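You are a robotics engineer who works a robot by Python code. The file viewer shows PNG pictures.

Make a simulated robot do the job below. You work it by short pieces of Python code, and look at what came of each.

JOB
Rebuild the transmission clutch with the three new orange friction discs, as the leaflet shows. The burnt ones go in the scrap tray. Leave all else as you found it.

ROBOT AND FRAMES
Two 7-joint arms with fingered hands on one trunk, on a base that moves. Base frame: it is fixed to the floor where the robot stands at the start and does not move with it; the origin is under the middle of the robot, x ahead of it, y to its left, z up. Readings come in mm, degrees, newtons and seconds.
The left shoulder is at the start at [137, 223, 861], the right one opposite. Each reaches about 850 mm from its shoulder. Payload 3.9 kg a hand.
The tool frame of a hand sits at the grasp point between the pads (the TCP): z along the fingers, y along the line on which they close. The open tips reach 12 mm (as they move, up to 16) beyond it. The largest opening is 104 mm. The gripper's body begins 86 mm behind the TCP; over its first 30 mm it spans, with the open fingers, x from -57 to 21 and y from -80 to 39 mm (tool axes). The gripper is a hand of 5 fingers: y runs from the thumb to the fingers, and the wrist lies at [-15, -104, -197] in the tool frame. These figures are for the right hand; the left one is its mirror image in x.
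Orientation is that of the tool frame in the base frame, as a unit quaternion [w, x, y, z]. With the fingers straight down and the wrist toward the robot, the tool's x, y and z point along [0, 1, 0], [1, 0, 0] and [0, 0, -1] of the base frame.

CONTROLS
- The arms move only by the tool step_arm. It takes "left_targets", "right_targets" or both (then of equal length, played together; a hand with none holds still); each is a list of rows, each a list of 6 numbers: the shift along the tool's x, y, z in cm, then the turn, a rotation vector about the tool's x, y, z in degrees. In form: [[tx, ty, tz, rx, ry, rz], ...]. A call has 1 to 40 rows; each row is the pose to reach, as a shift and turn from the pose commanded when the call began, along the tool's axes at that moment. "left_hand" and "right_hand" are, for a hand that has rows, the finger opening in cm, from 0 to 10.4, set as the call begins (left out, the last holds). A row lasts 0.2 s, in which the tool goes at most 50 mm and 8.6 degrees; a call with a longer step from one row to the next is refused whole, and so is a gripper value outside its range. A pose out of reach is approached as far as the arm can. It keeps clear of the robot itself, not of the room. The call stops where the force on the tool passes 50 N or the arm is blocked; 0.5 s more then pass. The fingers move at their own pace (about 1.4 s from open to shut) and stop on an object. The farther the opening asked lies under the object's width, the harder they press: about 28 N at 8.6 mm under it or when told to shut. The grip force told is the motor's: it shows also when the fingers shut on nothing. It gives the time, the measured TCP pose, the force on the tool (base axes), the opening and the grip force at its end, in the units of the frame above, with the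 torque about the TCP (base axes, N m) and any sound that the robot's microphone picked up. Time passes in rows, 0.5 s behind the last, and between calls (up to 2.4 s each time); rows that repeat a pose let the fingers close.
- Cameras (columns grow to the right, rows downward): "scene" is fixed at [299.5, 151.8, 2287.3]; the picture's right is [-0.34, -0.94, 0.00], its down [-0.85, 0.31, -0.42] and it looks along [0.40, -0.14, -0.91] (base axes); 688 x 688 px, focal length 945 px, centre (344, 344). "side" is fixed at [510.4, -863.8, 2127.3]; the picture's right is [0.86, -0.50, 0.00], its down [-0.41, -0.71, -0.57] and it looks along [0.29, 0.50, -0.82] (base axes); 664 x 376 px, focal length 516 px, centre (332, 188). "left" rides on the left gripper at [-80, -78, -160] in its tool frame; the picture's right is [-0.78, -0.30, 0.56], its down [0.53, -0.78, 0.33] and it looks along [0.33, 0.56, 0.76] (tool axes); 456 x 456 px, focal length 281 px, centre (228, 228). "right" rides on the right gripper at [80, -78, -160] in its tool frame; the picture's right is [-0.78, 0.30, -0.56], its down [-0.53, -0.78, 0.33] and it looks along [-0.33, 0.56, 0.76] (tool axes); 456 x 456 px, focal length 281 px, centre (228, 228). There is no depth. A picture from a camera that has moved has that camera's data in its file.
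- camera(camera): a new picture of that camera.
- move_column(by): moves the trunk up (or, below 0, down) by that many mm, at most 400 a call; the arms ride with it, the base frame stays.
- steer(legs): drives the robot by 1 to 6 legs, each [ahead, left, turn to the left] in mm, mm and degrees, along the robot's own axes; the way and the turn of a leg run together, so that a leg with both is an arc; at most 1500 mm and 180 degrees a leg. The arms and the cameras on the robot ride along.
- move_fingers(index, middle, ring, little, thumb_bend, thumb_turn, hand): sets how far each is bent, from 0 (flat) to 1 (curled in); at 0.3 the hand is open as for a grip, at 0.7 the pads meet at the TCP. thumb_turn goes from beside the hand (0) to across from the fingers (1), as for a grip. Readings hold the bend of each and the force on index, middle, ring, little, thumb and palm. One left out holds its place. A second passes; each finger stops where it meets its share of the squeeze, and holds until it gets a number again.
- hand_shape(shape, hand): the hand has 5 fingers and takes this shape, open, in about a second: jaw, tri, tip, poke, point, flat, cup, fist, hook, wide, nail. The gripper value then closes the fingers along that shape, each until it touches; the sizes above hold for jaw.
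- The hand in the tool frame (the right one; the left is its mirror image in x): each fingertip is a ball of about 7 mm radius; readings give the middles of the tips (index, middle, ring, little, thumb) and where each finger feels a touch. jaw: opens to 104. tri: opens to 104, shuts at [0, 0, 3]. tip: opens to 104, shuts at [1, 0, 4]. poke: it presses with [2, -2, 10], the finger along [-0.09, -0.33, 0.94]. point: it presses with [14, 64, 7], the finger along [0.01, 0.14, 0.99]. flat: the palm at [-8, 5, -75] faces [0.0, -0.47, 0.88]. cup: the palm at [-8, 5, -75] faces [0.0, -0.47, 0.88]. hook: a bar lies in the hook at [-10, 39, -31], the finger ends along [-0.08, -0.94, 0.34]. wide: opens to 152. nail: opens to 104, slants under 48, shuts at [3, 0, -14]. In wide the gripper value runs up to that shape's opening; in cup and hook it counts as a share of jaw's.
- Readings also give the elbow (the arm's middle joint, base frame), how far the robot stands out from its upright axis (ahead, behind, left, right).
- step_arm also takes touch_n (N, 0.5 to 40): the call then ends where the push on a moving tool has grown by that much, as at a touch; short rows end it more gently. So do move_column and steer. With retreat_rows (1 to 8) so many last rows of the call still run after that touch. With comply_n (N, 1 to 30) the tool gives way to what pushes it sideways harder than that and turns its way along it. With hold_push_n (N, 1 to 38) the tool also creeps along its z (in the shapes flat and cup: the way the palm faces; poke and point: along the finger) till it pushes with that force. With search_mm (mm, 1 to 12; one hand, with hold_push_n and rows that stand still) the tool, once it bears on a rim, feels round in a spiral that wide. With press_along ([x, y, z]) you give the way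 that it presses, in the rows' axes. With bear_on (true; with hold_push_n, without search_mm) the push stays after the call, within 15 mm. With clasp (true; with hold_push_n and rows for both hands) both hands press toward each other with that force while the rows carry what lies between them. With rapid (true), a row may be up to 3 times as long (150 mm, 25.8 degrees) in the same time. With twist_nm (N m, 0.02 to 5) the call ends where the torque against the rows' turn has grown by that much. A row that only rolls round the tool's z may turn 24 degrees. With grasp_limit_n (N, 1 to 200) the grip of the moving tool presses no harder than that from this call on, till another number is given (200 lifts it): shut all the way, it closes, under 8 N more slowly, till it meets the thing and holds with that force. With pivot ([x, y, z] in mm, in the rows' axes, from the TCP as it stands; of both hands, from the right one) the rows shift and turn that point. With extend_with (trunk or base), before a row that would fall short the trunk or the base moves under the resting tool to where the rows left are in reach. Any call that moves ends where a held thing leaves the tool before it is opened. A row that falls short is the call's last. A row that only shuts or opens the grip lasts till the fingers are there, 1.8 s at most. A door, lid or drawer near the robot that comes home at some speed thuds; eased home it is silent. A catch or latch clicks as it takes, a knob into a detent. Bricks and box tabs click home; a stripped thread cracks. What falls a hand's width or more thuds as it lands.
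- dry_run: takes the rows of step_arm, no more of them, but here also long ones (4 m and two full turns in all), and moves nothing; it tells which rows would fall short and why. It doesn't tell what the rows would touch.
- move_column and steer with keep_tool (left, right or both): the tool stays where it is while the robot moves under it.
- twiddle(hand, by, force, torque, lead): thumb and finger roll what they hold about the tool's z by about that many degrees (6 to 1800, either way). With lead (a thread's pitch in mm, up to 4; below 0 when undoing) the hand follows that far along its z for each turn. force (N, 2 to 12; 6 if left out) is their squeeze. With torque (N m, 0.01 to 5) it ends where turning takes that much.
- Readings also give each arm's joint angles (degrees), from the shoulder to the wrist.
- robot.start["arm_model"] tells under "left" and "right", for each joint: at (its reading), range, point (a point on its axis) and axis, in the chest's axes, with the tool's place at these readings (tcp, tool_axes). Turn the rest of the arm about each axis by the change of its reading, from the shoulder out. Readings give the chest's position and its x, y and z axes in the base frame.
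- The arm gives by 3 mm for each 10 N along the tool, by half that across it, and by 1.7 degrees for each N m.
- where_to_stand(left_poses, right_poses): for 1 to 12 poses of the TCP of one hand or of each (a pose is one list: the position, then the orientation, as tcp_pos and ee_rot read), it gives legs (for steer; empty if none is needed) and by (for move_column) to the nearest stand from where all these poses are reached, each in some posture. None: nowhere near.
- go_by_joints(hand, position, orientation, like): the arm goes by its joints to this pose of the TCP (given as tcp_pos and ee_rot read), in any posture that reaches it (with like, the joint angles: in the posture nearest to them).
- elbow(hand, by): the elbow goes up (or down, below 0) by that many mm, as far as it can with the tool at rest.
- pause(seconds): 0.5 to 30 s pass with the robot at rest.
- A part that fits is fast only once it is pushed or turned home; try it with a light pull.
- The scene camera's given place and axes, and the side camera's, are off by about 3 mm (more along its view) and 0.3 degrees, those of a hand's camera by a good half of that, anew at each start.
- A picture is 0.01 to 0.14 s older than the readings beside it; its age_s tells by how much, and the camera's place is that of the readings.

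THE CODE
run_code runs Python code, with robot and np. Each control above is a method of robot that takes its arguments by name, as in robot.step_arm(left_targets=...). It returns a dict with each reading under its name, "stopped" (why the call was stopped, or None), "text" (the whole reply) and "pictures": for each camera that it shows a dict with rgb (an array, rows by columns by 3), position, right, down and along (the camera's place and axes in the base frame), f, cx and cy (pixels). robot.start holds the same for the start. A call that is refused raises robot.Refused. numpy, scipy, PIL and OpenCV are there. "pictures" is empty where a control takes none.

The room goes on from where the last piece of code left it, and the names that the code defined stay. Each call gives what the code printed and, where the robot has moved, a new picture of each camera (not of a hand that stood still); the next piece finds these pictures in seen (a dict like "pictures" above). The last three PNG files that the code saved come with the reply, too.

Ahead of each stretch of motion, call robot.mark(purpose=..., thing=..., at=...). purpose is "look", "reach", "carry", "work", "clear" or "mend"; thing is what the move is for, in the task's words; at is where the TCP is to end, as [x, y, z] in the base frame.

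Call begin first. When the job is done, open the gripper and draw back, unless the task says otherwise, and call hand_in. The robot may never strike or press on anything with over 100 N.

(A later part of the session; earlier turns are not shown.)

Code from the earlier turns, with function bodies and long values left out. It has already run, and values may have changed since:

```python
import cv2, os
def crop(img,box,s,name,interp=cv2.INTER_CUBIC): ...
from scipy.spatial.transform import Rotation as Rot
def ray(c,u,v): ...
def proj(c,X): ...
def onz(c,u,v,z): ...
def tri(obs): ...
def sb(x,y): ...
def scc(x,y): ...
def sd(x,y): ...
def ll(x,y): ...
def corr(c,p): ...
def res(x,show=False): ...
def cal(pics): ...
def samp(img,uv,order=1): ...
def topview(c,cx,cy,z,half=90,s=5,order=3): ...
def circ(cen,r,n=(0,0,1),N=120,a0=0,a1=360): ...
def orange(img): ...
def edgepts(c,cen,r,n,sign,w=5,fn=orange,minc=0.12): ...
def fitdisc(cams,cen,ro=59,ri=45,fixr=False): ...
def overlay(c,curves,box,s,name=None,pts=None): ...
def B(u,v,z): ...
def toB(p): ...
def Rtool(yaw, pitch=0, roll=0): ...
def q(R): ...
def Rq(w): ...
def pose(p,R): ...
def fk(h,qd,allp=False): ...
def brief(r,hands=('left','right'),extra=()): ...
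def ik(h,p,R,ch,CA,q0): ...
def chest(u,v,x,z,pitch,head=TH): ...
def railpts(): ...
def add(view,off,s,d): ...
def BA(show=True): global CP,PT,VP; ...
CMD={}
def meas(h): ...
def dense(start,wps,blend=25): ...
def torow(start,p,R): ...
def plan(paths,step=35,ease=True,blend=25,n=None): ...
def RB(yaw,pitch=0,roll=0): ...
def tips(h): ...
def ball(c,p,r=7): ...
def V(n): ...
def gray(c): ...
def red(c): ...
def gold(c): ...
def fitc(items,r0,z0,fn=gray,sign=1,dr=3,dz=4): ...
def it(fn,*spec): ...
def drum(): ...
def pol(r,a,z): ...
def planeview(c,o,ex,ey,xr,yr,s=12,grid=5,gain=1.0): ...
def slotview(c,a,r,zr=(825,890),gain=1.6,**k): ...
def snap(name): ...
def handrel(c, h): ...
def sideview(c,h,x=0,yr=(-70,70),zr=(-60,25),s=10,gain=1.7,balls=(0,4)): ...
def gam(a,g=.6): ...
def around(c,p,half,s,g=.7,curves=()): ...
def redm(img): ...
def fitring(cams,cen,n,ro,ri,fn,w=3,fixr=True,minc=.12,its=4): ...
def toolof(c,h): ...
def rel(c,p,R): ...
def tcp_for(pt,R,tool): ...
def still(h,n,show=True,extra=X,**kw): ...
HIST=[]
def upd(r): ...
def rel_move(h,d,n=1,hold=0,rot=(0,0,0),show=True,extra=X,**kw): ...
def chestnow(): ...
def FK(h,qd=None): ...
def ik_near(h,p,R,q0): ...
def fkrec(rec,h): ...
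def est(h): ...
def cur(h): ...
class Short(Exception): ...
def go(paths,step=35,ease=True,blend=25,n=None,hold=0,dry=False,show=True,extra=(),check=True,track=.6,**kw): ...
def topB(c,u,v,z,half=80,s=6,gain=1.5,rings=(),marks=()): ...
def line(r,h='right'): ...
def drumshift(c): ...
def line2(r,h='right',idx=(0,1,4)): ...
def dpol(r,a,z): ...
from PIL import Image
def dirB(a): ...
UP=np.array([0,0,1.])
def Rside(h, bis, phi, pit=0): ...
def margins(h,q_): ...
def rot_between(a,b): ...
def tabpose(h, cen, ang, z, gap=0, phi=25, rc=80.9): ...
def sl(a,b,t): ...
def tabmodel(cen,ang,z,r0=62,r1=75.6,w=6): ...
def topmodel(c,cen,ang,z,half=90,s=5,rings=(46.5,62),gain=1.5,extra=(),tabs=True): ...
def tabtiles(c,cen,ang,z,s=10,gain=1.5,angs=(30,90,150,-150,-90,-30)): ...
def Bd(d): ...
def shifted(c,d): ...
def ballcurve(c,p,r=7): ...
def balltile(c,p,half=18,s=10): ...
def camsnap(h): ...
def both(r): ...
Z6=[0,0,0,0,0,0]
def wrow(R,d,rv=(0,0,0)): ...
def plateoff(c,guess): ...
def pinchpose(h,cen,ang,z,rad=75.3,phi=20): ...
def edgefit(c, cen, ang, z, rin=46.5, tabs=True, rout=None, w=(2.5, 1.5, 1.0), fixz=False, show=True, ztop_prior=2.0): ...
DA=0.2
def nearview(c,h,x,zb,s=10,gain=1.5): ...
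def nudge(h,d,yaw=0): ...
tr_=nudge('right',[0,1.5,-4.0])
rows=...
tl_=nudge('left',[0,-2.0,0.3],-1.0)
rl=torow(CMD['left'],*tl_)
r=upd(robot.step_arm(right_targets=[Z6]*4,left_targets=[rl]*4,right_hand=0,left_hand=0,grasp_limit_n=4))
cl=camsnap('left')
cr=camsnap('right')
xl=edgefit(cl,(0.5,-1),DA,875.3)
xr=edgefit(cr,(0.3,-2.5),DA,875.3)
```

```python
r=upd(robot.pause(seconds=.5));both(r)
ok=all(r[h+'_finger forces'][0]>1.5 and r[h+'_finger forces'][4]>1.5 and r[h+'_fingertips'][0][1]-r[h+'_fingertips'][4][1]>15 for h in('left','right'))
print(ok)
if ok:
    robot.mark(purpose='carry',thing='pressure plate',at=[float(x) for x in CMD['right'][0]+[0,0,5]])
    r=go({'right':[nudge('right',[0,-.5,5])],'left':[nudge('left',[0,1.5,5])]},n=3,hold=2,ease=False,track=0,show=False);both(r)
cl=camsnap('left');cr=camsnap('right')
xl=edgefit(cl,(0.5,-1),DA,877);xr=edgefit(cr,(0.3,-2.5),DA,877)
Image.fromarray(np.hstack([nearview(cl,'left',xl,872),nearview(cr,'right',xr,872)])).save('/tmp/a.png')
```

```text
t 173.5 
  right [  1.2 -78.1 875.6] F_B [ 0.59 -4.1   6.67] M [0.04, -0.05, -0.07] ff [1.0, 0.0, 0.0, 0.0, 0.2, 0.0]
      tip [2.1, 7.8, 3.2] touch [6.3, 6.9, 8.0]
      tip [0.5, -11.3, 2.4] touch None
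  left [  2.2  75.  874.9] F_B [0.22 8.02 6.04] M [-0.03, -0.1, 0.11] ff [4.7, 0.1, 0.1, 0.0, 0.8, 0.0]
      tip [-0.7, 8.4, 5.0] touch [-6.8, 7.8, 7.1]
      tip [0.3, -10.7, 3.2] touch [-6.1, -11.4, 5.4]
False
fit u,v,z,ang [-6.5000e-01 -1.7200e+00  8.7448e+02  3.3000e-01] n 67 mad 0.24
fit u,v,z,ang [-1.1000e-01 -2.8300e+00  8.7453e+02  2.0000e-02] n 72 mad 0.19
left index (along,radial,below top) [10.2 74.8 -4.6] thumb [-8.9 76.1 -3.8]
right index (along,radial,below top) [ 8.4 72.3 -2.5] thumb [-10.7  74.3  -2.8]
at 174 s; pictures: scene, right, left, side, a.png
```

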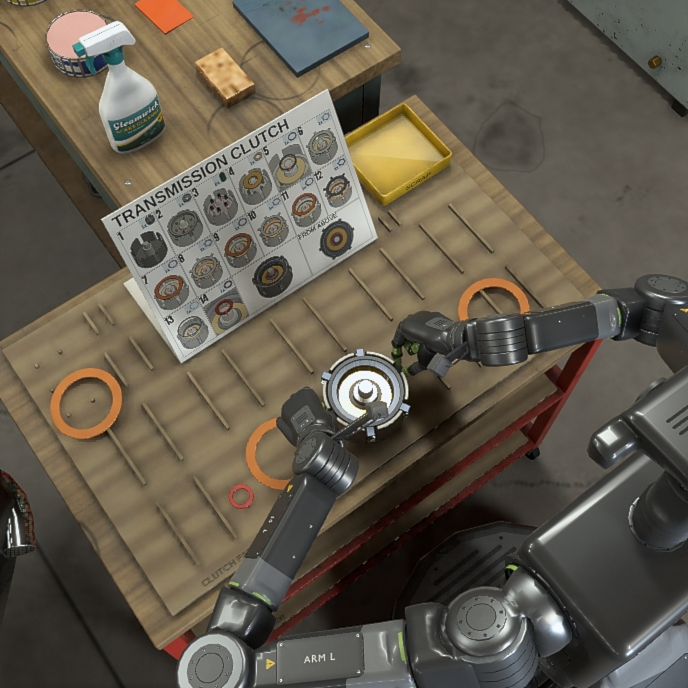

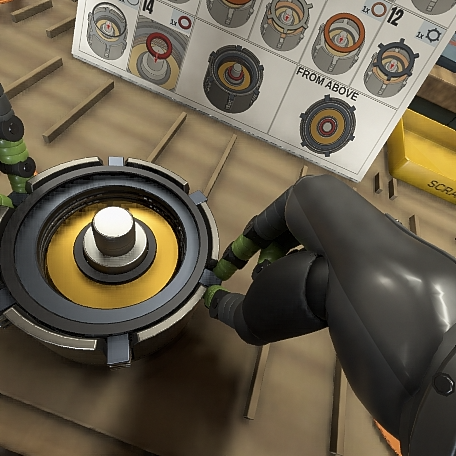

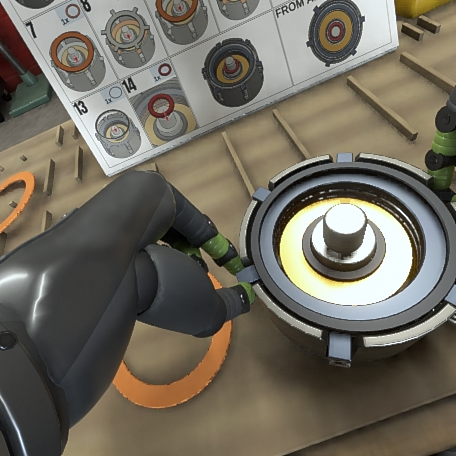

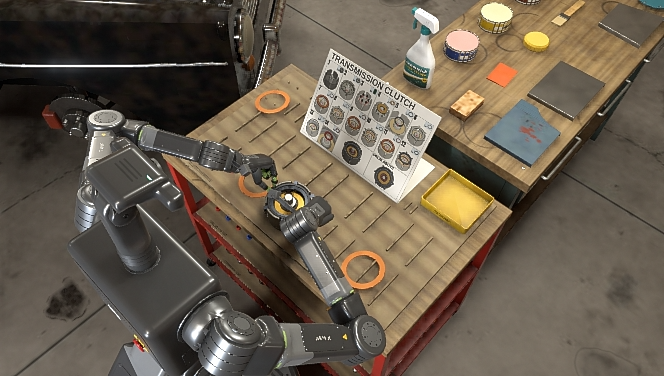

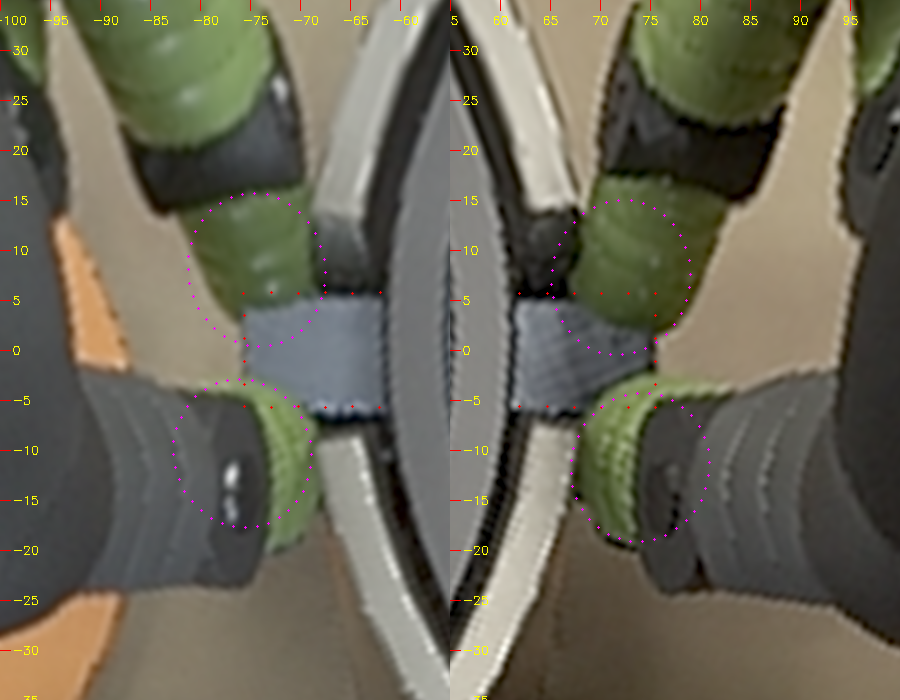

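```python
for rec in HIST:
    for h in('right','left'):
        if h+'_contact_force' in rec and h+'_finger forces' in rec:
            F=np.array(rec[h+'_contact_force']);ff=rec[h+'_finger forces']
            if np.linalg.norm(F)>2.2 or max(ff)>1.5:
                tp=rec[h+'_fingertips'];tc=rec.get(h+'_touch') or [None]*5
                print(rec['clock'],h[0],rec.get(h+'_shape'),'z',rec[h+'_tcp_pos'][2],'F',F,'ff',ff[0],ff[1],ff[4],'w',rec[h+'_grip_width'],'g',rec[h+'_finger_force'],'I',tp[0],tc[0],'T',tp[4],tc[4])
```

```text
49.6 l tip z 875.9 F [ 1.1 -1.9 -0.7] ff 0.0 0.1 1.8 w 11.4 g 0.0 I [-0.4, 12.1, 4.0] None T [-1.1, -14.6, 2.4] [4.9, -18.1, 7.6]
50.8 l tip z 875.8 F [-0.1 -0.4 -0.2] ff 3.6 0.0 3.8 w 1.3 g 3.4 I [-1.5, 7.7, 5.3] [-0.8, 2.5, 4.1] T [0.6, -9.4, 2.7] [0.3, -4.9, 4.1]
52.5 l tip z 910.9 F [ 0.3 -0.7  0.2] ff 3.5 0.1 3.4 w 1.4 g 3.4 I [-1.5, 7.7, 5.3] [-0.5, 2.6, 4.1] T [0.6, -9.4, 2.7] [0.5, -4.2, 2.3]
55.7 l tip z 838.6 F [0.1 0.  0.1] ff 3.2 0.0 3.0 w 1.4 g 2.9 I [-1.5, 7.7, 5.3] [-0.2, 2.8, 3.8] T [-0.8, -10.4, 2.6] [0.2, -4.0, 2.5]
57.6 l tip z 826.5 F [-0.3  0.8  0.3] ff 4.0 0.0 3.1 w 1.1 g 2.7 I [-1.1, 6.9, 3.8] [-0.6, 2.7, 6.1] T [0.0, -11.0, 2.3] [-0.6, -5.2, 3.6]
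76.8 r tri z 886.0 F [0.1 1.  2.7] ff 0.9 5.8 7.3 w 83.4 g 0.0 I [8.5, 49.5, 3.2] [11.3, 55.2, 7.9] T [0.2, -48.6, 2.7] [3.5, -54.9, 7.0]
78.0 r tri z 886.5 F [0.3 0.6 4.1] ff 5.0 9.5 14.7 w 89.3 g 0.0 I [9.0, 49.0, 5.1] [6.0, 55.4, 8.2] T [-0.5, -48.0, 3.8] [3.0, -55.6, 7.9]
79.8 r tri z 890.0 F [1.2 1.  1.5] ff 0.1 2.0 0.0 w 92.3 g 0.0 I [9.6, 52.2, 3.3] None T [0.3, -53.7, 2.9] None
85.2 r tri z 890.5 F [2.1 0.3 2.5] ff 0.1 3.2 0.1 w 85.1 g 5.0 I [7.8, 45.8, 5.1] None T [0.0, -41.4, 4.3] None
86.3 r tri z 891.0 F [0.9 1.6 1.6] ff 0.0 3.1 0.0 w 84.9 g 5.2 I [7.8, 45.8, 5.1] None T [0.0, -41.4, 4.3] None
94.3 r tri z 886.4 F [-1.  -0.1  2.6] ff 1.8 5.9 6.7 w 86.9 g 0.0 I [8.0, 48.8, 3.5] [11.9, 54.7, 7.4] T [0.0, -48.7, 4.1] [3.8, -55.3, 7.6]
95.5 r tri z 886.7 F [0.4 0.1 0.4] ff 2.6 7.1 9.7 w 86.2 g 0.1 I [8.4, 48.5, 3.6] [11.7, 54.0, 8.5] T [-0.2, -48.4, 3.0] [4.0, -54.9, 7.7]
96.4 r tri z 888.8 F [-2.3 -1.8  2.5] ff 2.7 7.0 7.1 w 86.8 g 0.0 I [9.7, 51.5, 4.3] [13.2, 55.0, 9.9] T [0.1, -47.9, 3.0] [4.3, -53.3, 10.5]
97.9 r tri z 887.5 F [-4.8 -3.7  6.4] ff 5.2 8.3 5.9 w 84.3 g 0.1 I [8.3, 50.0, 3.4] [13.2, 55.6, 10.1] T [1.0, -50.6, 1.9] [4.4, -54.8, 9.6]
108.1 r nail z 866.6 F [0.  0.  5.2] ff 6.0 0.0 0.0 w 12.0 g 0.2 I [3.0, 13.3, -14.6] [6.6, 14.4, -7.1] T [3.0, -13.6, -15.0] None
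110.3 r nail z 866.2 F [1.7 1.6 4.4] ff 25.9 0.0 9.8 w 1.8 g 5.2 I [4.9, 4.8, -13.5] [3.4, 3.1, -9.1] T [1.6, -10.0, -15.8] [3.8, -5.0, -10.8]
111.0 r nail z 866.5 F [1.1 1.7 1.2] ff 24.6 0.1 8.6 w 1.0 g 4.9 I [4.9, 4.8, -13.5] [3.6, 3.0, -9.7] T [1.6, -10.0, -15.8] [4.3, -4.5, -9.9]
111.7 r nail z 866.5 F [ 2.2  3.6 -3. ] ff 23.6 0.1 9.9 w 0.1 g 5.5 I [4.9, 4.8, -13.5] [2.4, 2.7, -9.5] T [1.6, -10.0, -15.8] [6.3, -4.7, -10.2]
112.4 r nail z 866.7 F [ 2.7  4.6 -4.4] ff 22.4 0.1 10.9 w 0.0 g 5.5 I [5.0, 5.3, -13.8] [3.0, 3.4, -8.7] T [2.2, -9.4, -15.3] [5.8, -4.5, -8.0]
113.3 r nail z 873.6 F [ 1.   1.  -1.3] ff 7.4 0.0 7.6 w 0.8 g 4.8 I [5.0, 5.3, -13.8] [2.9, -0.6, -11.2] T [1.9, -10.4, -16.2] [4.8, -4.6, -10.4]
114.7 r nail z 887.3 F [ 0.6 -1.   0.6] ff 6.5 0.1 6.6 w 0.0 g 8.3 I [5.0, 5.3, -13.8] [2.7, 0.2, -10.8] T [3.5, -10.1, -15.4] [5.3, -4.8, -10.6]
116.2 r nail z 870.3 F [-0.7  1.   0.7] ff 13.0 0.0 7.1 w 0.0 g 5.5 I [4.6, 5.3, -12.7] [2.0, 1.0, -10.5] T [2.8, -9.2, -15.2] [4.8, -5.1, -12.0]
127.2 r tri z 875.7 F [0.2 0.7 0. ] ff 11.4 11.6 21.6 w 21.6 g 25.8 I [6.9, 18.1, 4.6] [8.3, 14.4, 3.8] T [0.5, -16.0, 1.7] [-0.7, -14.8, 2.9]
128.7 r tri z 889.3 F [ 0.3 -0.2 -0.7] ff 0.1 5.9 17.6 w 10.7 g 26.4 I [7.7, 8.7, 2.6] None T [2.4, 1.9, -3.2] [-0.6, 1.6, 2.7]
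135.1 r tri z 878.9 F [ 0.  -0.5 13.6] ff 10.4 6.1 16.7 w 19.7 g 14.2 I [7.6, 16.0, 3.7] [9.7, 16.5, 9.1] T [0.9, -10.9, 0.4] [-2.2, -11.9, 7.4]
136.4 r tri z 884.1 F [-1.3  0.6  6.2] ff 2.6 4.2 0.1 w 14.0 g 0.1 I [9.1, 14.9, 4.3] [11.7, 14.3, 11.3] T [-0.6, -22.6, 4.4] None
137.3 r tri z 886.7 F [-1.1 -0.6  2. ] ff 0.0 1.8 0.1 w 14.0 g 0.0 I [8.4, 13.9, 4.3] None T [0.6, -15.7, 3.2] None
146.7 r tip z 872.8 F [0.3 1.9 2.7] ff 11.4 0.1 10.5 w 20.0 g 11.1 I [0.3, 16.5, 3.6] [0.0, 16.0, 4.1] T [-0.3, -16.3, 3.4] [0.5, -14.1, 3.0]
147.8 r tip z 877.3 F [ 0.6  0.4 -1.5] ff 9.6 0.1 9.4 w 20.0 g 10.7 I [0.3, 16.5, 3.6] [0.2, 16.4, 3.2] T [-0.3, -16.3, 3.4] [-1.1, -14.0, 3.2]
155.9 r tip z 876.6 F [ 0.7 -1.9  0.5] ff 2.0 0.0 1.6 w 67.4 g 0.1 I [-0.9, 42.2, 3.5] [2.9, 40.6, 5.3] T [-1.4, -42.1, 2.9] [2.9, -40.9, 4.7]
155.9 l tip z 876.1 F [-4.1  7.5  2.7] ff 8.4 0.0 0.4 w 53.3 g 1.3 I [0.9, 31.5, 3.6] [-1.2, 36.3, 5.9] T [-0.2, -38.3, 3.0] [-4.9, -36.4, 4.7]
158.3 l fingers z 873.9 F [ 1.6  1.7 -0.2] ff 1.6 0.0 0.0 w 65.0 g 0.6 I [-5.8, 38.8, 3.5] [-10.0, 36.3, 6.5] T [0.0, -41.0, 3.4] None
160.6 r fingers z 872.2 F [ 0.1 -2.4  0.1] ff 2.4 0.1 0.0 w 62.9 g 0.2 I [9.2, 38.5, 5.6] [12.8, 35.8, 6.9] T [-5.1, -38.6, 2.8] None
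160.6 l fingers z 872.8 F [1.2 0.9 0.2] ff 2.1 0.0 0.1 w 64.6 g 0.7 I [-8.6, 38.6, 4.7] [-12.4, 36.1, 7.3] T [1.6, -39.6, 2.3] None
162.6 r fingers z 872.3 F [ 0.8 -3.9  1.8] ff 2.9 0.0 1.1 w 63.2 g 2.5 I [2.9, 40.3, 4.5] [5.4, 36.7, 4.8] T [-5.9, -37.2, 1.0] [-1.5, -39.1, 3.7]
162.6 l fingers z 872.5 F [1.6 3.2 0.7] ff 3.8 0.0 0.7 w 66.0 g 2.1 I [-6.1, 40.9, 3.2] [-7.9, 38.3, 3.2] T [6.6, -39.0, 1.8] [1.1, -35.8, 4.6]
169.4 r tip z 880.1 F [ 1.5 -0.9  9.5] ff 7.7 0.0 6.5 w 5.3 g 6.9 I [2.3, 3.3, 2.0] [-1.0, 3.3, 7.9] T [0.0, -6.7, 1.2] [-0.4, -7.8, 7.3]
169.4 l tip z 877.6 F [1.2 5.9 7.3] ff 10.9 0.1 5.3 w 4.2 g 5.4 I [-2.4, 3.7, 2.7] [-1.8, 2.6, 5.2] T [1.9, -7.4, 1.5] [-0.4, -4.8, 4.1]
173.0 r tip z 872.1 F [ 2.7 -2.7  0.7] ff 1.8 0.0 0.8 w 7.0 g 4.0 I [0.6, 9.4, 3.8] [6.0, 7.3, 6.4] T [0.5, -14.1, 3.1] [4.8, -10.7, 5.0]
173.0 l tip z 870.6 F [0.1 6.6 0.5] ff 5.5 0.0 1.3 w 2.2 g 4.0 I [-1.0, 9.3, 6.3] [-4.9, 8.2, 7.9] T [1.9, -15.3, 3.1] [-4.0, -13.0, 4.6]
173.5 r tip z 875.6 F [ 0.5 -3.1  6.4] ff 1.0 0.0 0.2 w 8.0 g 4.0 I [2.1, 7.8, 3.2] [6.3, 6.9, 8.0] T [0.5, -11.3, 2.4] None
173.5 l tip z 874.9 F [-1.6  7.9  7.1] ff 4.7 0.1 0.8 w 2.4 g 3.6 I [-0.7, 8.4, 5.0] [-6.8, 7.8, 7.1] T [0.3, -10.7, 3.2] [-6.1, -11.4, 5.4]
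at 174 s; pictures: none, as the robot has not moved
```

```python
robot.mark(purpose='carry',thing='pressure plate',at=[float(x) for x in CMD['right'][0]+[0,0,9]])
r=go({'right':[nudge('right',[0,-1,4.5])],'left':[nudge('left',[0,2,4.5])]},n=2,hold=3,ease=False,track=0,show=False);both(r)
print(r['right_grip_width'],r['left_grip_width'])
if r['stopped'] is None:
    r=go({'right':[nudge('right',[0,0,4.5])],'left':[nudge('left',[0,0,4.5])]},n=2,hold=3,ease=False,track=0,show=False);both(r)
cl=camsnap('left');cr=camsnap('right')
xl=edgefit(cl,(0.5,-1),DA,877);xr=edgefit(cr,(0.3,-2.5),DA,877)
Image.fromarray(np.hstack([nearview(cl,'left',xl,872),nearview(cr,'right',xr,872)])).save('/tmp/a.png')
```

```text
t 174.7 
  right [  1.5 -78.1 876. ] F_B [ 0.02 -1.81  0.41] M [-0.03, -0.01, 0.0] ff [3.1, 0.0, 0.0, 0.0, 2.3, 0.0]
      tip [1.5, 6.8, 3.3] touch [2.4, 5.2, 5.3]
      tip [0.0, -10.7, 3.1] touch [-0.5, -7.6, 2.9]
  left [  1.3  76.2 875.4] F_B [0.42 4.15 2.15] M [0.0, 0.0, 0.05] ff [5.9, 0.0, 0.0, 0.0, 3.9, 0.1]
      tip [-1.7, 6.9, 5.4] touch [-3.3, 7.1, 8.4]
      tip [0.0, -10.4, 3.2] touch [-1.1, -7.7, 3.3]
6.3 1.8
t 176.2 
  right [  3.2 -77.3 879.8] F_B [ 0.36 -2.87  0.47] M [-0.04, 0.01, -0.01] ff [6.0, 0.0, 0.1, 0.0, 0.0, 0.0]
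      tip [2.2, 4.5, 4.4] touch [3.2, 3.8, 9.2]
      tip [0.5, -6.5, 2.1] touch None
  left [  1.4  75.3 880. ] F_B [0.78 5.06 1.75] M [0.02, 0.02, 0.06] ff [6.8, 0.0, 0.1, 0.1, 4.1, 0.0]
      tip [-1.2, 5.8, 3.5] touch [-4.4, 6.4, 8.8]
      tip [-1.6, -7.8, 2.6] touch [0.7, -4.4, 4.7]
fit u,v,z,ang [ 1.640e+00 -1.800e+00  8.743e+02  4.600e-01] n 73 mad 0.15
fit u,v,z,ang [ 1.5000e-01 -3.0900e+00  8.7474e+02  2.3000e-01] n 75 mad 0.23
left index (along,radial,below top) [ 7.5 74.8  3.3] thumb [-6.1 74.7  3.9]
right index (along,radial,below top) [ 5.3 72.4  2.9] thumb [-5.7 74.9  4.3]
at 176 s; pictures: scene, right, left, side, a.png
```

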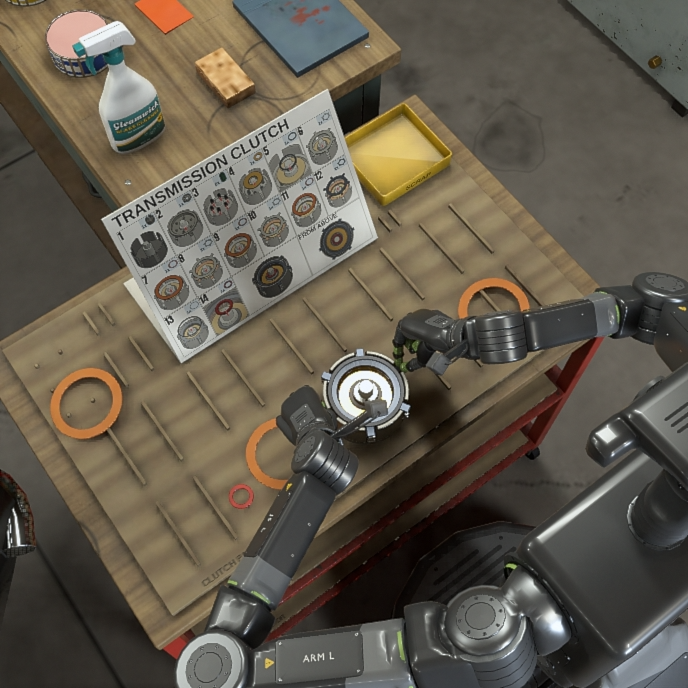

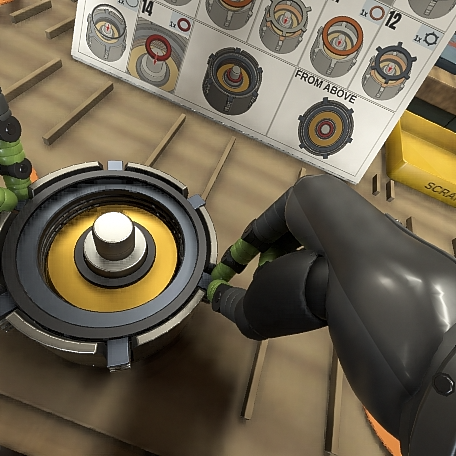

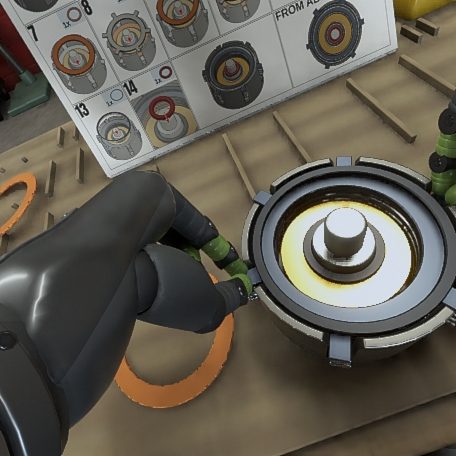

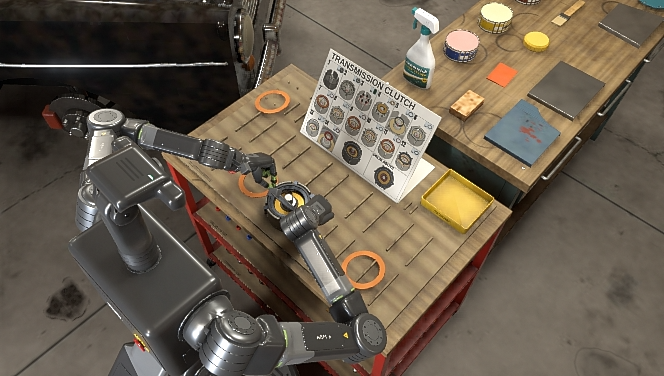

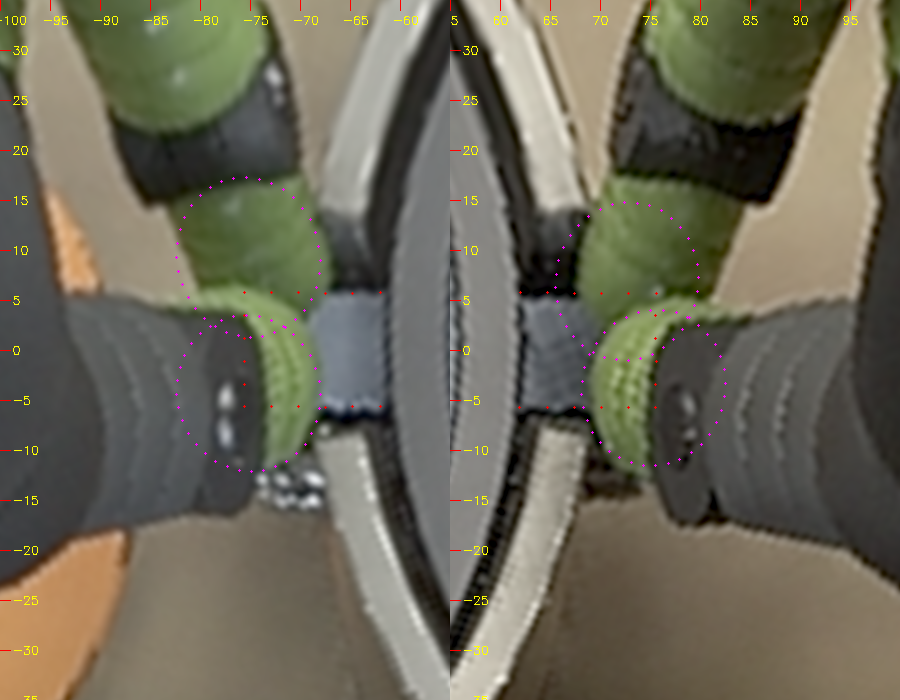

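```python
PC=np.array([0.25,-2.2]);PA=0.4
OFF={'right':Bd([0,-.7,0]),'left':Bd([0,.6,0])}
TIPS={'right':(np.array([0.,46,3.8]),np.array([0,-46,3.0])),'left':(np.array([0.,46,4.0]),np.array([0,-46,2.8]))}
def spanpose(h,cen,ang,z,b=61.5,phi=25):
    bis=(-120 if h=='right' else 60)+ang
    R0=Rside(h,bis,phi);ti,tt=TIPS[h];t=R0.apply([0,1,0])
    R=rot_between(R0.apply(ti-tt),t)*R0
    mid=B(cen[0],cen[1],z)+b*dirB(bis)
    return mid-R.apply((ti+tt)/2)+OFF[h],R
pr,Rr=spanpose('right',PC,PA,869.0,b=63);pl,Rl=spanpose('left',PC,PA,869.0,b=63)
(a0,A0),(b0,B0)=CMD['right'],CMD['left']
paths={'right':[(a0+14*dirB(-90)+[0,0,14],A0),(pr+[0,0,27]+14*dirB(-110),sl(A0,Rr,.9)),(pr+[0,0,18],Rr),(pr,Rr)],
       'left':[(b0+14*dirB(90)+[0,0,14],B0),(pl+[0,0,27]+14*dirB(70),sl(B0,Rl,.9)),(pl+[0,0,18],Rl),(pl,Rl)]}
robot.mark(purpose='mend',thing='pressure plate',at=[float(x) for x in pr])
r=go(paths,n=13,hold=1,blend=8,right_hand=9.8,left_hand=9.8,grasp_limit_n=4.5,track=0,show=False);both(r)
for h in('right','left'): print(h,toB(est(h)[0]).round(1),toB(CMD[h][0]).round(1),r[h+'_joint angles'])
def spanview(c,h,x,s=8,gain=1.5):
    a=(-120 if h=='right' else 60)+x[3]
    o=B(x[0],x[1],0);e=dirB(a);t=dirB(x[3]-30)
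    rel=[np.array([(p-o)@t,(p-o)@e,p[2]-x[2]]).round(1) for p in (c['tips'][0],c['tips'][4])]
    print(h,'index (c,b,vs top)',rel[0],'thumb',rel[1])
    sg=1 if h=='right' else -1;xr_=(40,90) if sg>0 else (-90,-40)
    im=planeview(c,B(x[0],x[1],x[2]),sg*e,t,xr_,(-70,70),s=s,grid=5,gain=gain)
    def dot(p,col):
        q_=c['position']+(p-c['position'])*(x[2]-c['position'][2])/(p[2]-c['position'][2])
        X=(q_-o)@(sg*e)-xr_[0];Y=70-(q_-o)@t;cv2.circle(im,(int(X*s),int(Y*s)),1,col,-1)
    for p in tabmodel(x[:2],x[3],x[2],w=5.7): dot(p,(255,0,0))
    for i in(0,4):
        for p in ballcurve(c,c['tips'][i]): dot(p,(255,0,255))
    return im,rel
def look2(cen,ang,z,**kw):
    global cl,cr,xl,xr
    cl=camsnap('left');cr=camsnap('right')
    xl=edgefit(cl,np.array(cen)+[0,.6],ang,z,**kw);xr=edgefit(cr,np.array(cen)+[0,-.7],ang,z,**kw)
    a,rl=spanview(cl,'left',xl);b,rr=spanview(cr,'right',xr)
    Image.fromarray(np.hstack([a,b])).save('/tmp/a.png');return rl,rr
rel=look2(PC,PA,874.7)
```

```text
t 179.2 
  right [-31.9 -59.  872.1] F_B [0.14 0.48 0.2 ] M [0.03, 0.02, 0.01] ff [0.0, 0.0, 0.0, 0.0, 0.0, 0.0]
      tip [-0.3, 56.1, 2.8] touch None
      tip [0.6, -57.0, 2.4] touch None
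  left [ 31.4  54.5 872.4] F_B [0.3  0.33 0.  ] M [0.04, 0.02, -0.01] ff [0.1, 0.1, 0.0, 0.1, 0.1, 0.0]
      tip [-0.8, 55.8, 2.8] touch None
      tip [-0.5, -56.6, 1.9] touch None
right [-30.9 -59.6 871.6] [-31.6 -58.9 872.1] [45.2, 14.7, -67.8, 121.8, 3.6, -108.2, 107.8]
left [ 32.9  54.1 872.5] [ 32.   54.4 872.1] [69.6, 54.6, -78.8, 103.2, 86.3, -42.0, 21.2]
fit u,v,z,ang [ 3.5000e-01 -2.1700e+00  8.7539e+02  2.1000e-01] n 75 mad 0.23
fit u,v,z,ang [-6.0000e-01 -2.4800e+00  8.7504e+02  3.2000e-01] n 74 mad 0.2
left index (c,b,vs top) [56.4 62.  -3.4] thumb [-56.   61.7  -3.8]
right index (c,b,vs top) [56.7 64.8 -4. ] thumb [-56.4  64.   -4.3]
at 179 s; pictures: scene, right, left, side, a.png
```

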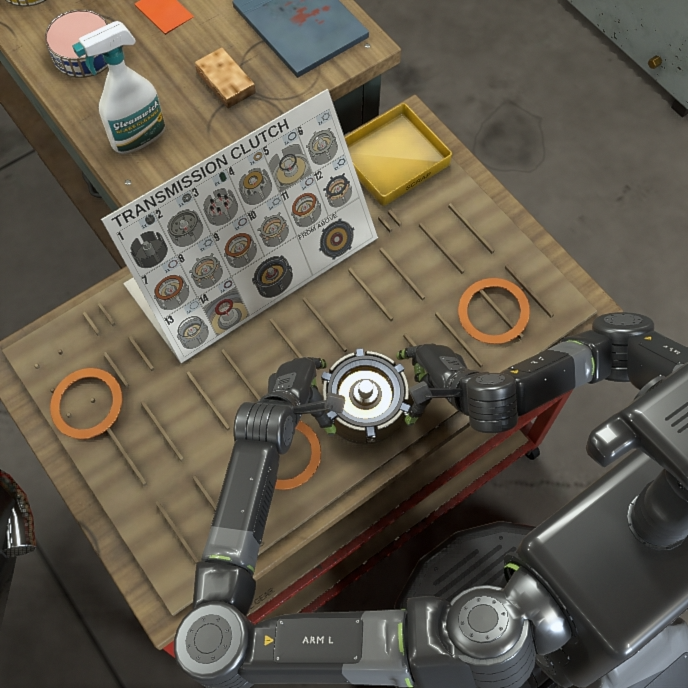

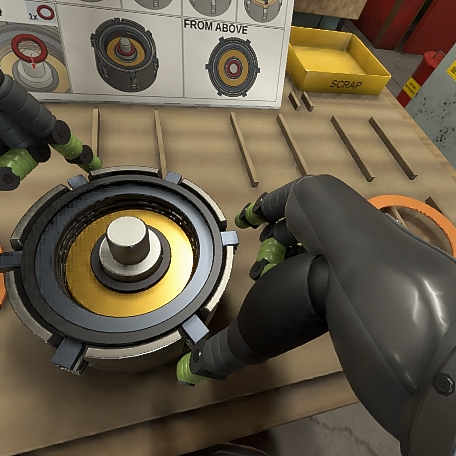

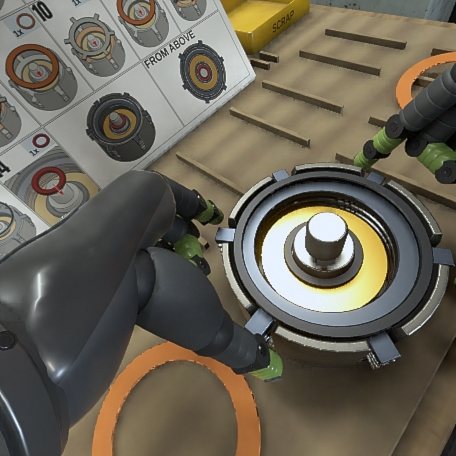

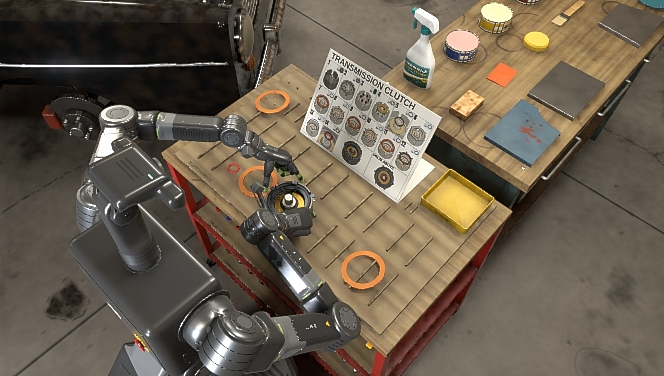

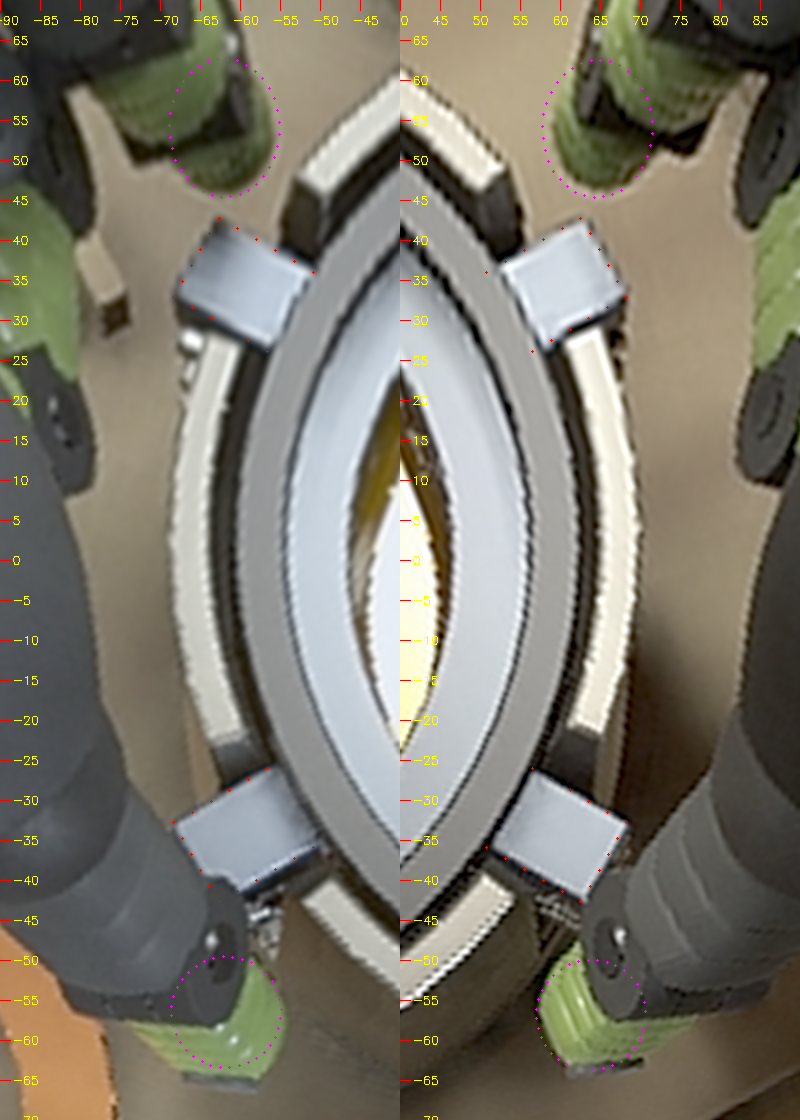

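```python
def nudgeb(h,ang,inward=0,along=0,up=0,yaw=0):
    bis=(-120 if h=='right' else 60)+ang;p,R=CMD[h]
    return (p-inward*dirB(bis)+along*dirB(ang-30)+up*UP,Rot.from_euler('z',yaw,degrees=True)*R)
def grip2(tr_,tl_,lim,n=10,w=6.0):
    r=upd(robot.step_arm(right_targets=[torow(CMD['right'],*tr_)]*n,left_targets=[torow(CMD['left'],*tl_)]*n,right_hand=w,left_hand=w,grasp_limit_n=lim))
    CMD['right']=tr_;CMD['left']=tl_;both(r)
    for h in('right','left'): print(h,(toB(est(h)[0])-toB(CMD[h][0])).round(1),r[h+'_contact_force'],r[h+'_grip_width'],r[h+'_finger_force'])
    return r
robot.mark(purpose='reach',thing='pressure plate',at=[float(x) for x in CMD['right'][0]])
r=grip2(nudgeb('right',PA,3.0,0,-1.0),nudgeb('left',PA,.8,0,-1.4),4.5)
rel=look2(PC,PA,874.9)
```

```text
t 181.2 
  right [-29.6 -55.9 870.1] F_B [0.45 1.94 0.19] M [0.0, -0.04, 0.01] ff [4.8, 0.1, 0.0, 0.0, 5.0, 0.0]
      tip [0.0, 41.8, 3.3] touch [0.2, 40.7, 1.7]
      tip [1.0, -46.5, 2.8] touch [-0.1, -44.0, -2.1]
  left [ 30.7  52.6 870.7] F_B [-0.92 -0.86  0.01] M [-0.02, 0.01, -0.02] ff [3.4, 0.0, 0.1, 0.0, 3.6, 0.0]
      tip [-0.6, 45.5, 4.7] touch [-1.4, 42.2, 2.0]
      tip [-0.4, -45.3, 2.7] touch [-0.6, -42.5, 2.0]
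right [ 1.4  0.2 -0.5] [0.1, 2.6, -0.1] 71.7 4.8
left [ 0.6 -1.1 -0.1] [-0.7, -2.2, -0.6] 75.8 4.9
fit u,v,z,ang [-3.4000e-01 -3.6500e+00  8.7485e+02  5.1000e-01] n 71 mad 0.24
fit u,v,z,ang [-1.0700e+00 -5.2700e+00  8.7389e+02  7.7000e-01] n 80 mad 0.29
left index (c,b,vs top) [46.2 62.1 -7.2] thumb [-44.6  62.9  -6.4]
right index (c,b,vs top) [42.4 59.2 -6.3] thumb [-45.9  58.   -6.3]
at 181 s; pictures: scene, right, left, side, a.png
```

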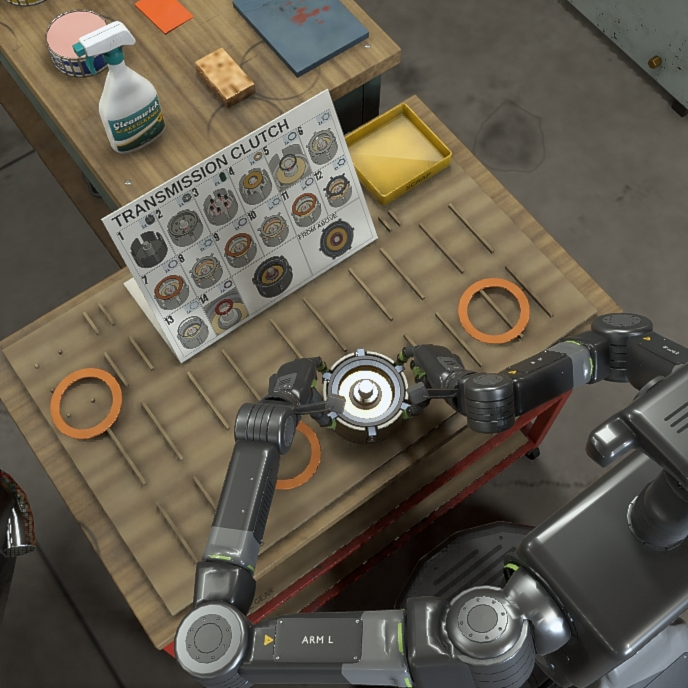

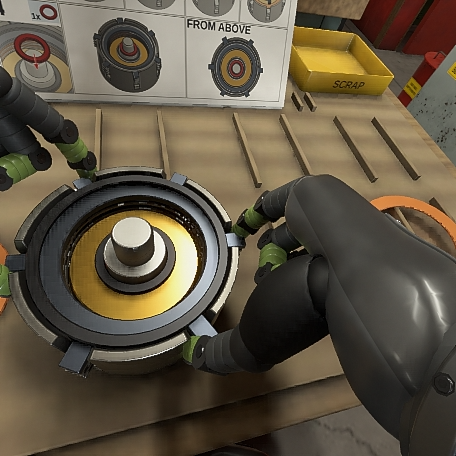

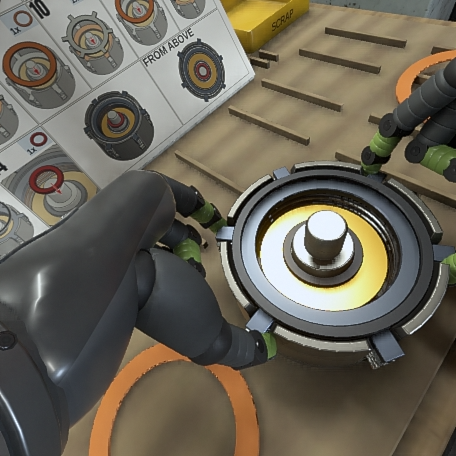

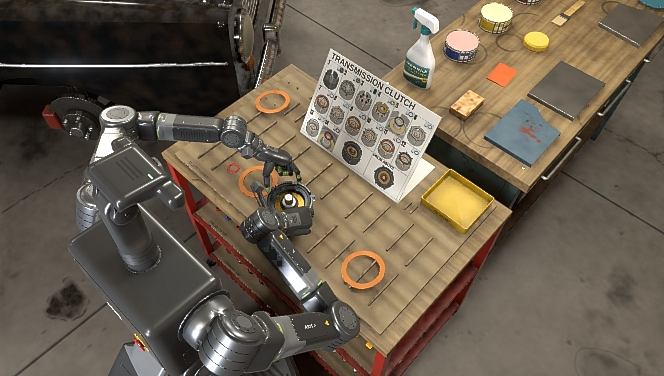

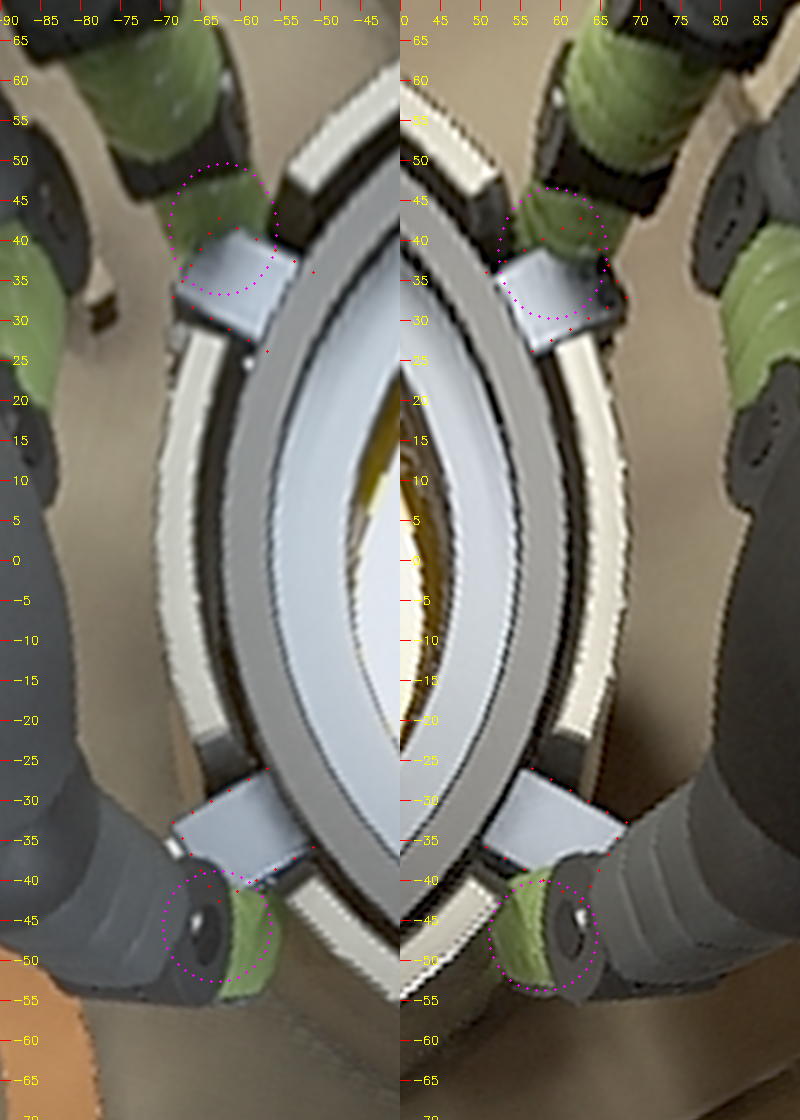

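```python
def move2(d=(0,0,0),n=3,hold=2,yaw=0,cen=None,ease=False,**kw):
    Rz=Rot.from_euler('z',yaw,degrees=True);c=B(cen[0],cen[1],0) if cen is not None else np.zeros(3)
    r=go({h:[(c+Rz.apply(CMD[h][0]-c)+Bd(d),Rz*CMD[h][1])] for h in('right','left')},n=n,hold=hold,ease=ease,track=0,show=False,**kw);both(r);return r
robot.mark(purpose='carry',thing='pressure plate',at=[float(x) for x in CMD['right'][0]+[0,0,7]])
r=move2((0,0,7),n=3,hold=3)
rel=look2((-.5,-4),PA,881)
```

```text
t 182.7 
  right [-30.8 -56.  875.5] F_B [-0.48  2.97 -3.96] M [0.02, 0.03, -0.05] ff [9.3, 0.0, 0.0, 0.0, 5.8, 0.0]
      tip [-0.2, 41.5, 4.0] touch [1.5, 39.7, 2.9]
      tip [1.0, -46.5, 2.8] touch [0.1, -44.2, 0.0]
  left [ 30.   53.7 877. ] F_B [-1.78 -1.7  -1.91] M [0.01, -0.03, -0.03] ff [4.3, 0.0, 0.0, 0.0, 4.7, 0.1]
      tip [-0.2, 44.4, 4.3] touch [-0.5, 41.4, 2.3]
      tip [-0.4, -45.3, 2.7] touch [0.1, -44.1, 0.4]
fit u,v,z,ang [-1.1100e+00 -2.1600e+00  8.7912e+02  4.5000e-01] n 67 mad 0.27
fit u,v,z,ang [-6.9000e-01 -4.5000e+00  8.7815e+02  8.0000e-02] n 84 mad 0.28
left index (c,b,vs top) [45.4 61.1 -5. ] thumb [-44.3  61.5  -4.2]
right index (c,b,vs top) [42.9 58.1 -4.5] thumb [-45.1  57.8  -3.5]
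at 183 s; pictures: scene, right, left, side, a.png
```

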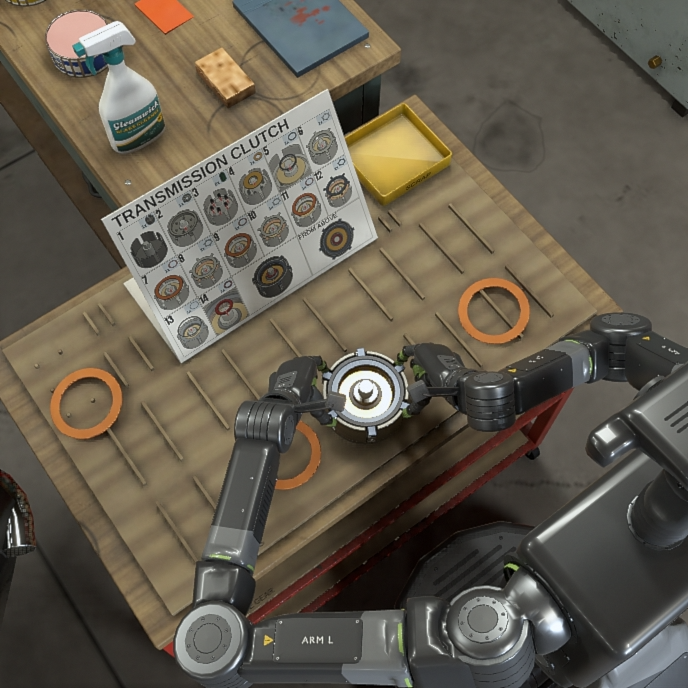

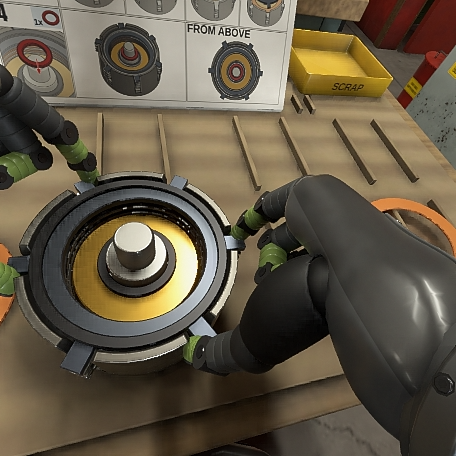

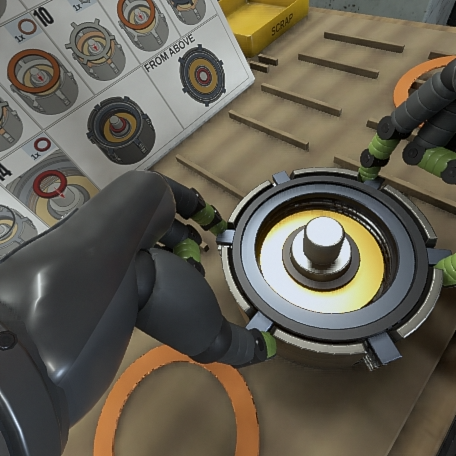

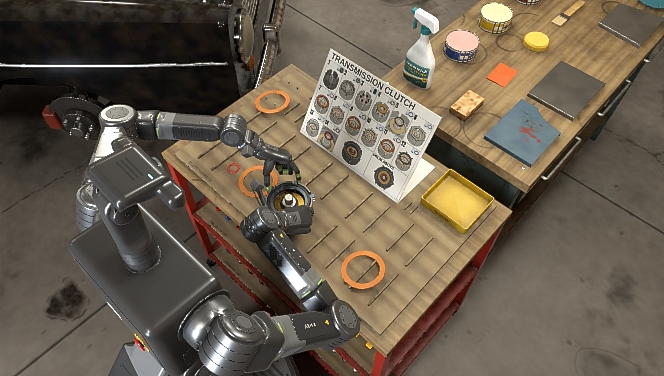

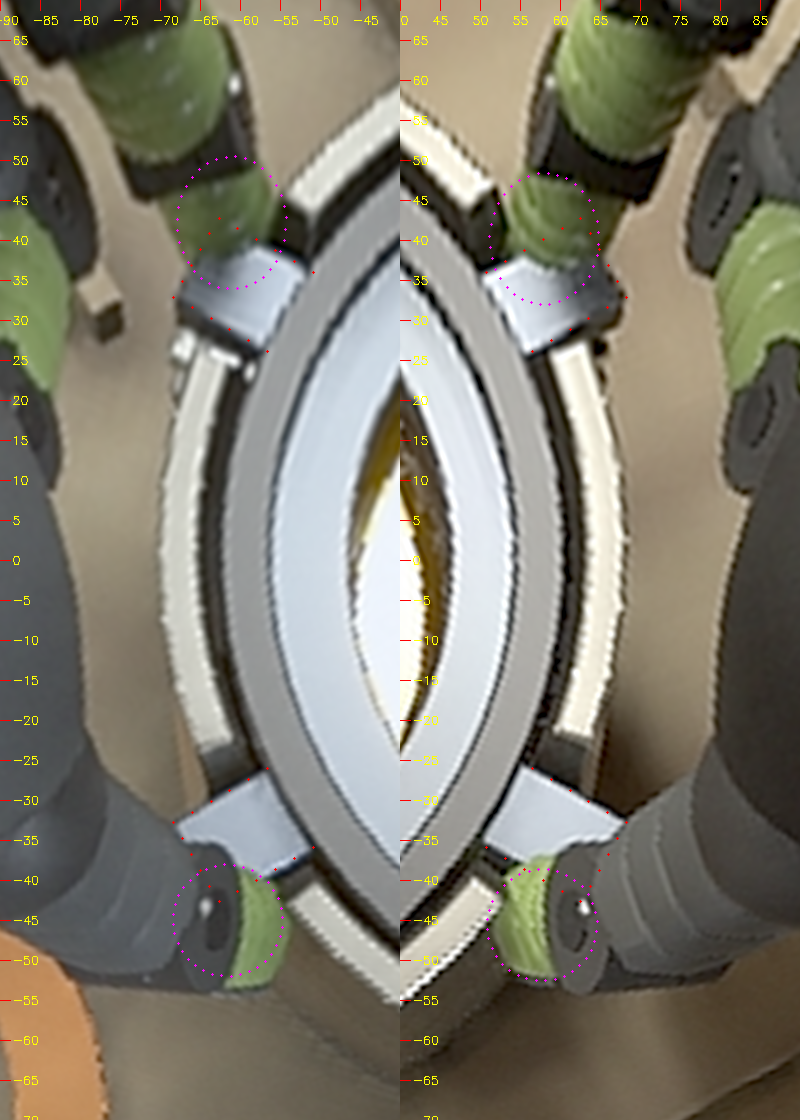

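```python
def wallview(c,cen,a,r=75.6,w=20,zr=(845,892),s=12,gain=1.6):
    return planeview(c,B(cen[0],cen[1],0)+r*dirB(a),dirB(a+90),UP,(-w,w),zr,s=s,grid=5,gain=gain)
ims=[wallview(cl,xl[:2],150),wallview(cr,xr[:2],150),wallview(cr,xr[:2],150+180+0,r=46,w=20),wallview(cl,xl[:2],-60,r=46,w=20)]
Image.fromarray(np.hstack(ims)).save('/tmp/a.png')
a,_=around(cl,B(-20,0,875),105,4);b,_=around(cr,B(-20,0,875),105,4)
Image.fromarray(np.hstack([a,b])).save('/tmp/b.png')
```

```text
at 183 s; pictures: a.png, b.png
```

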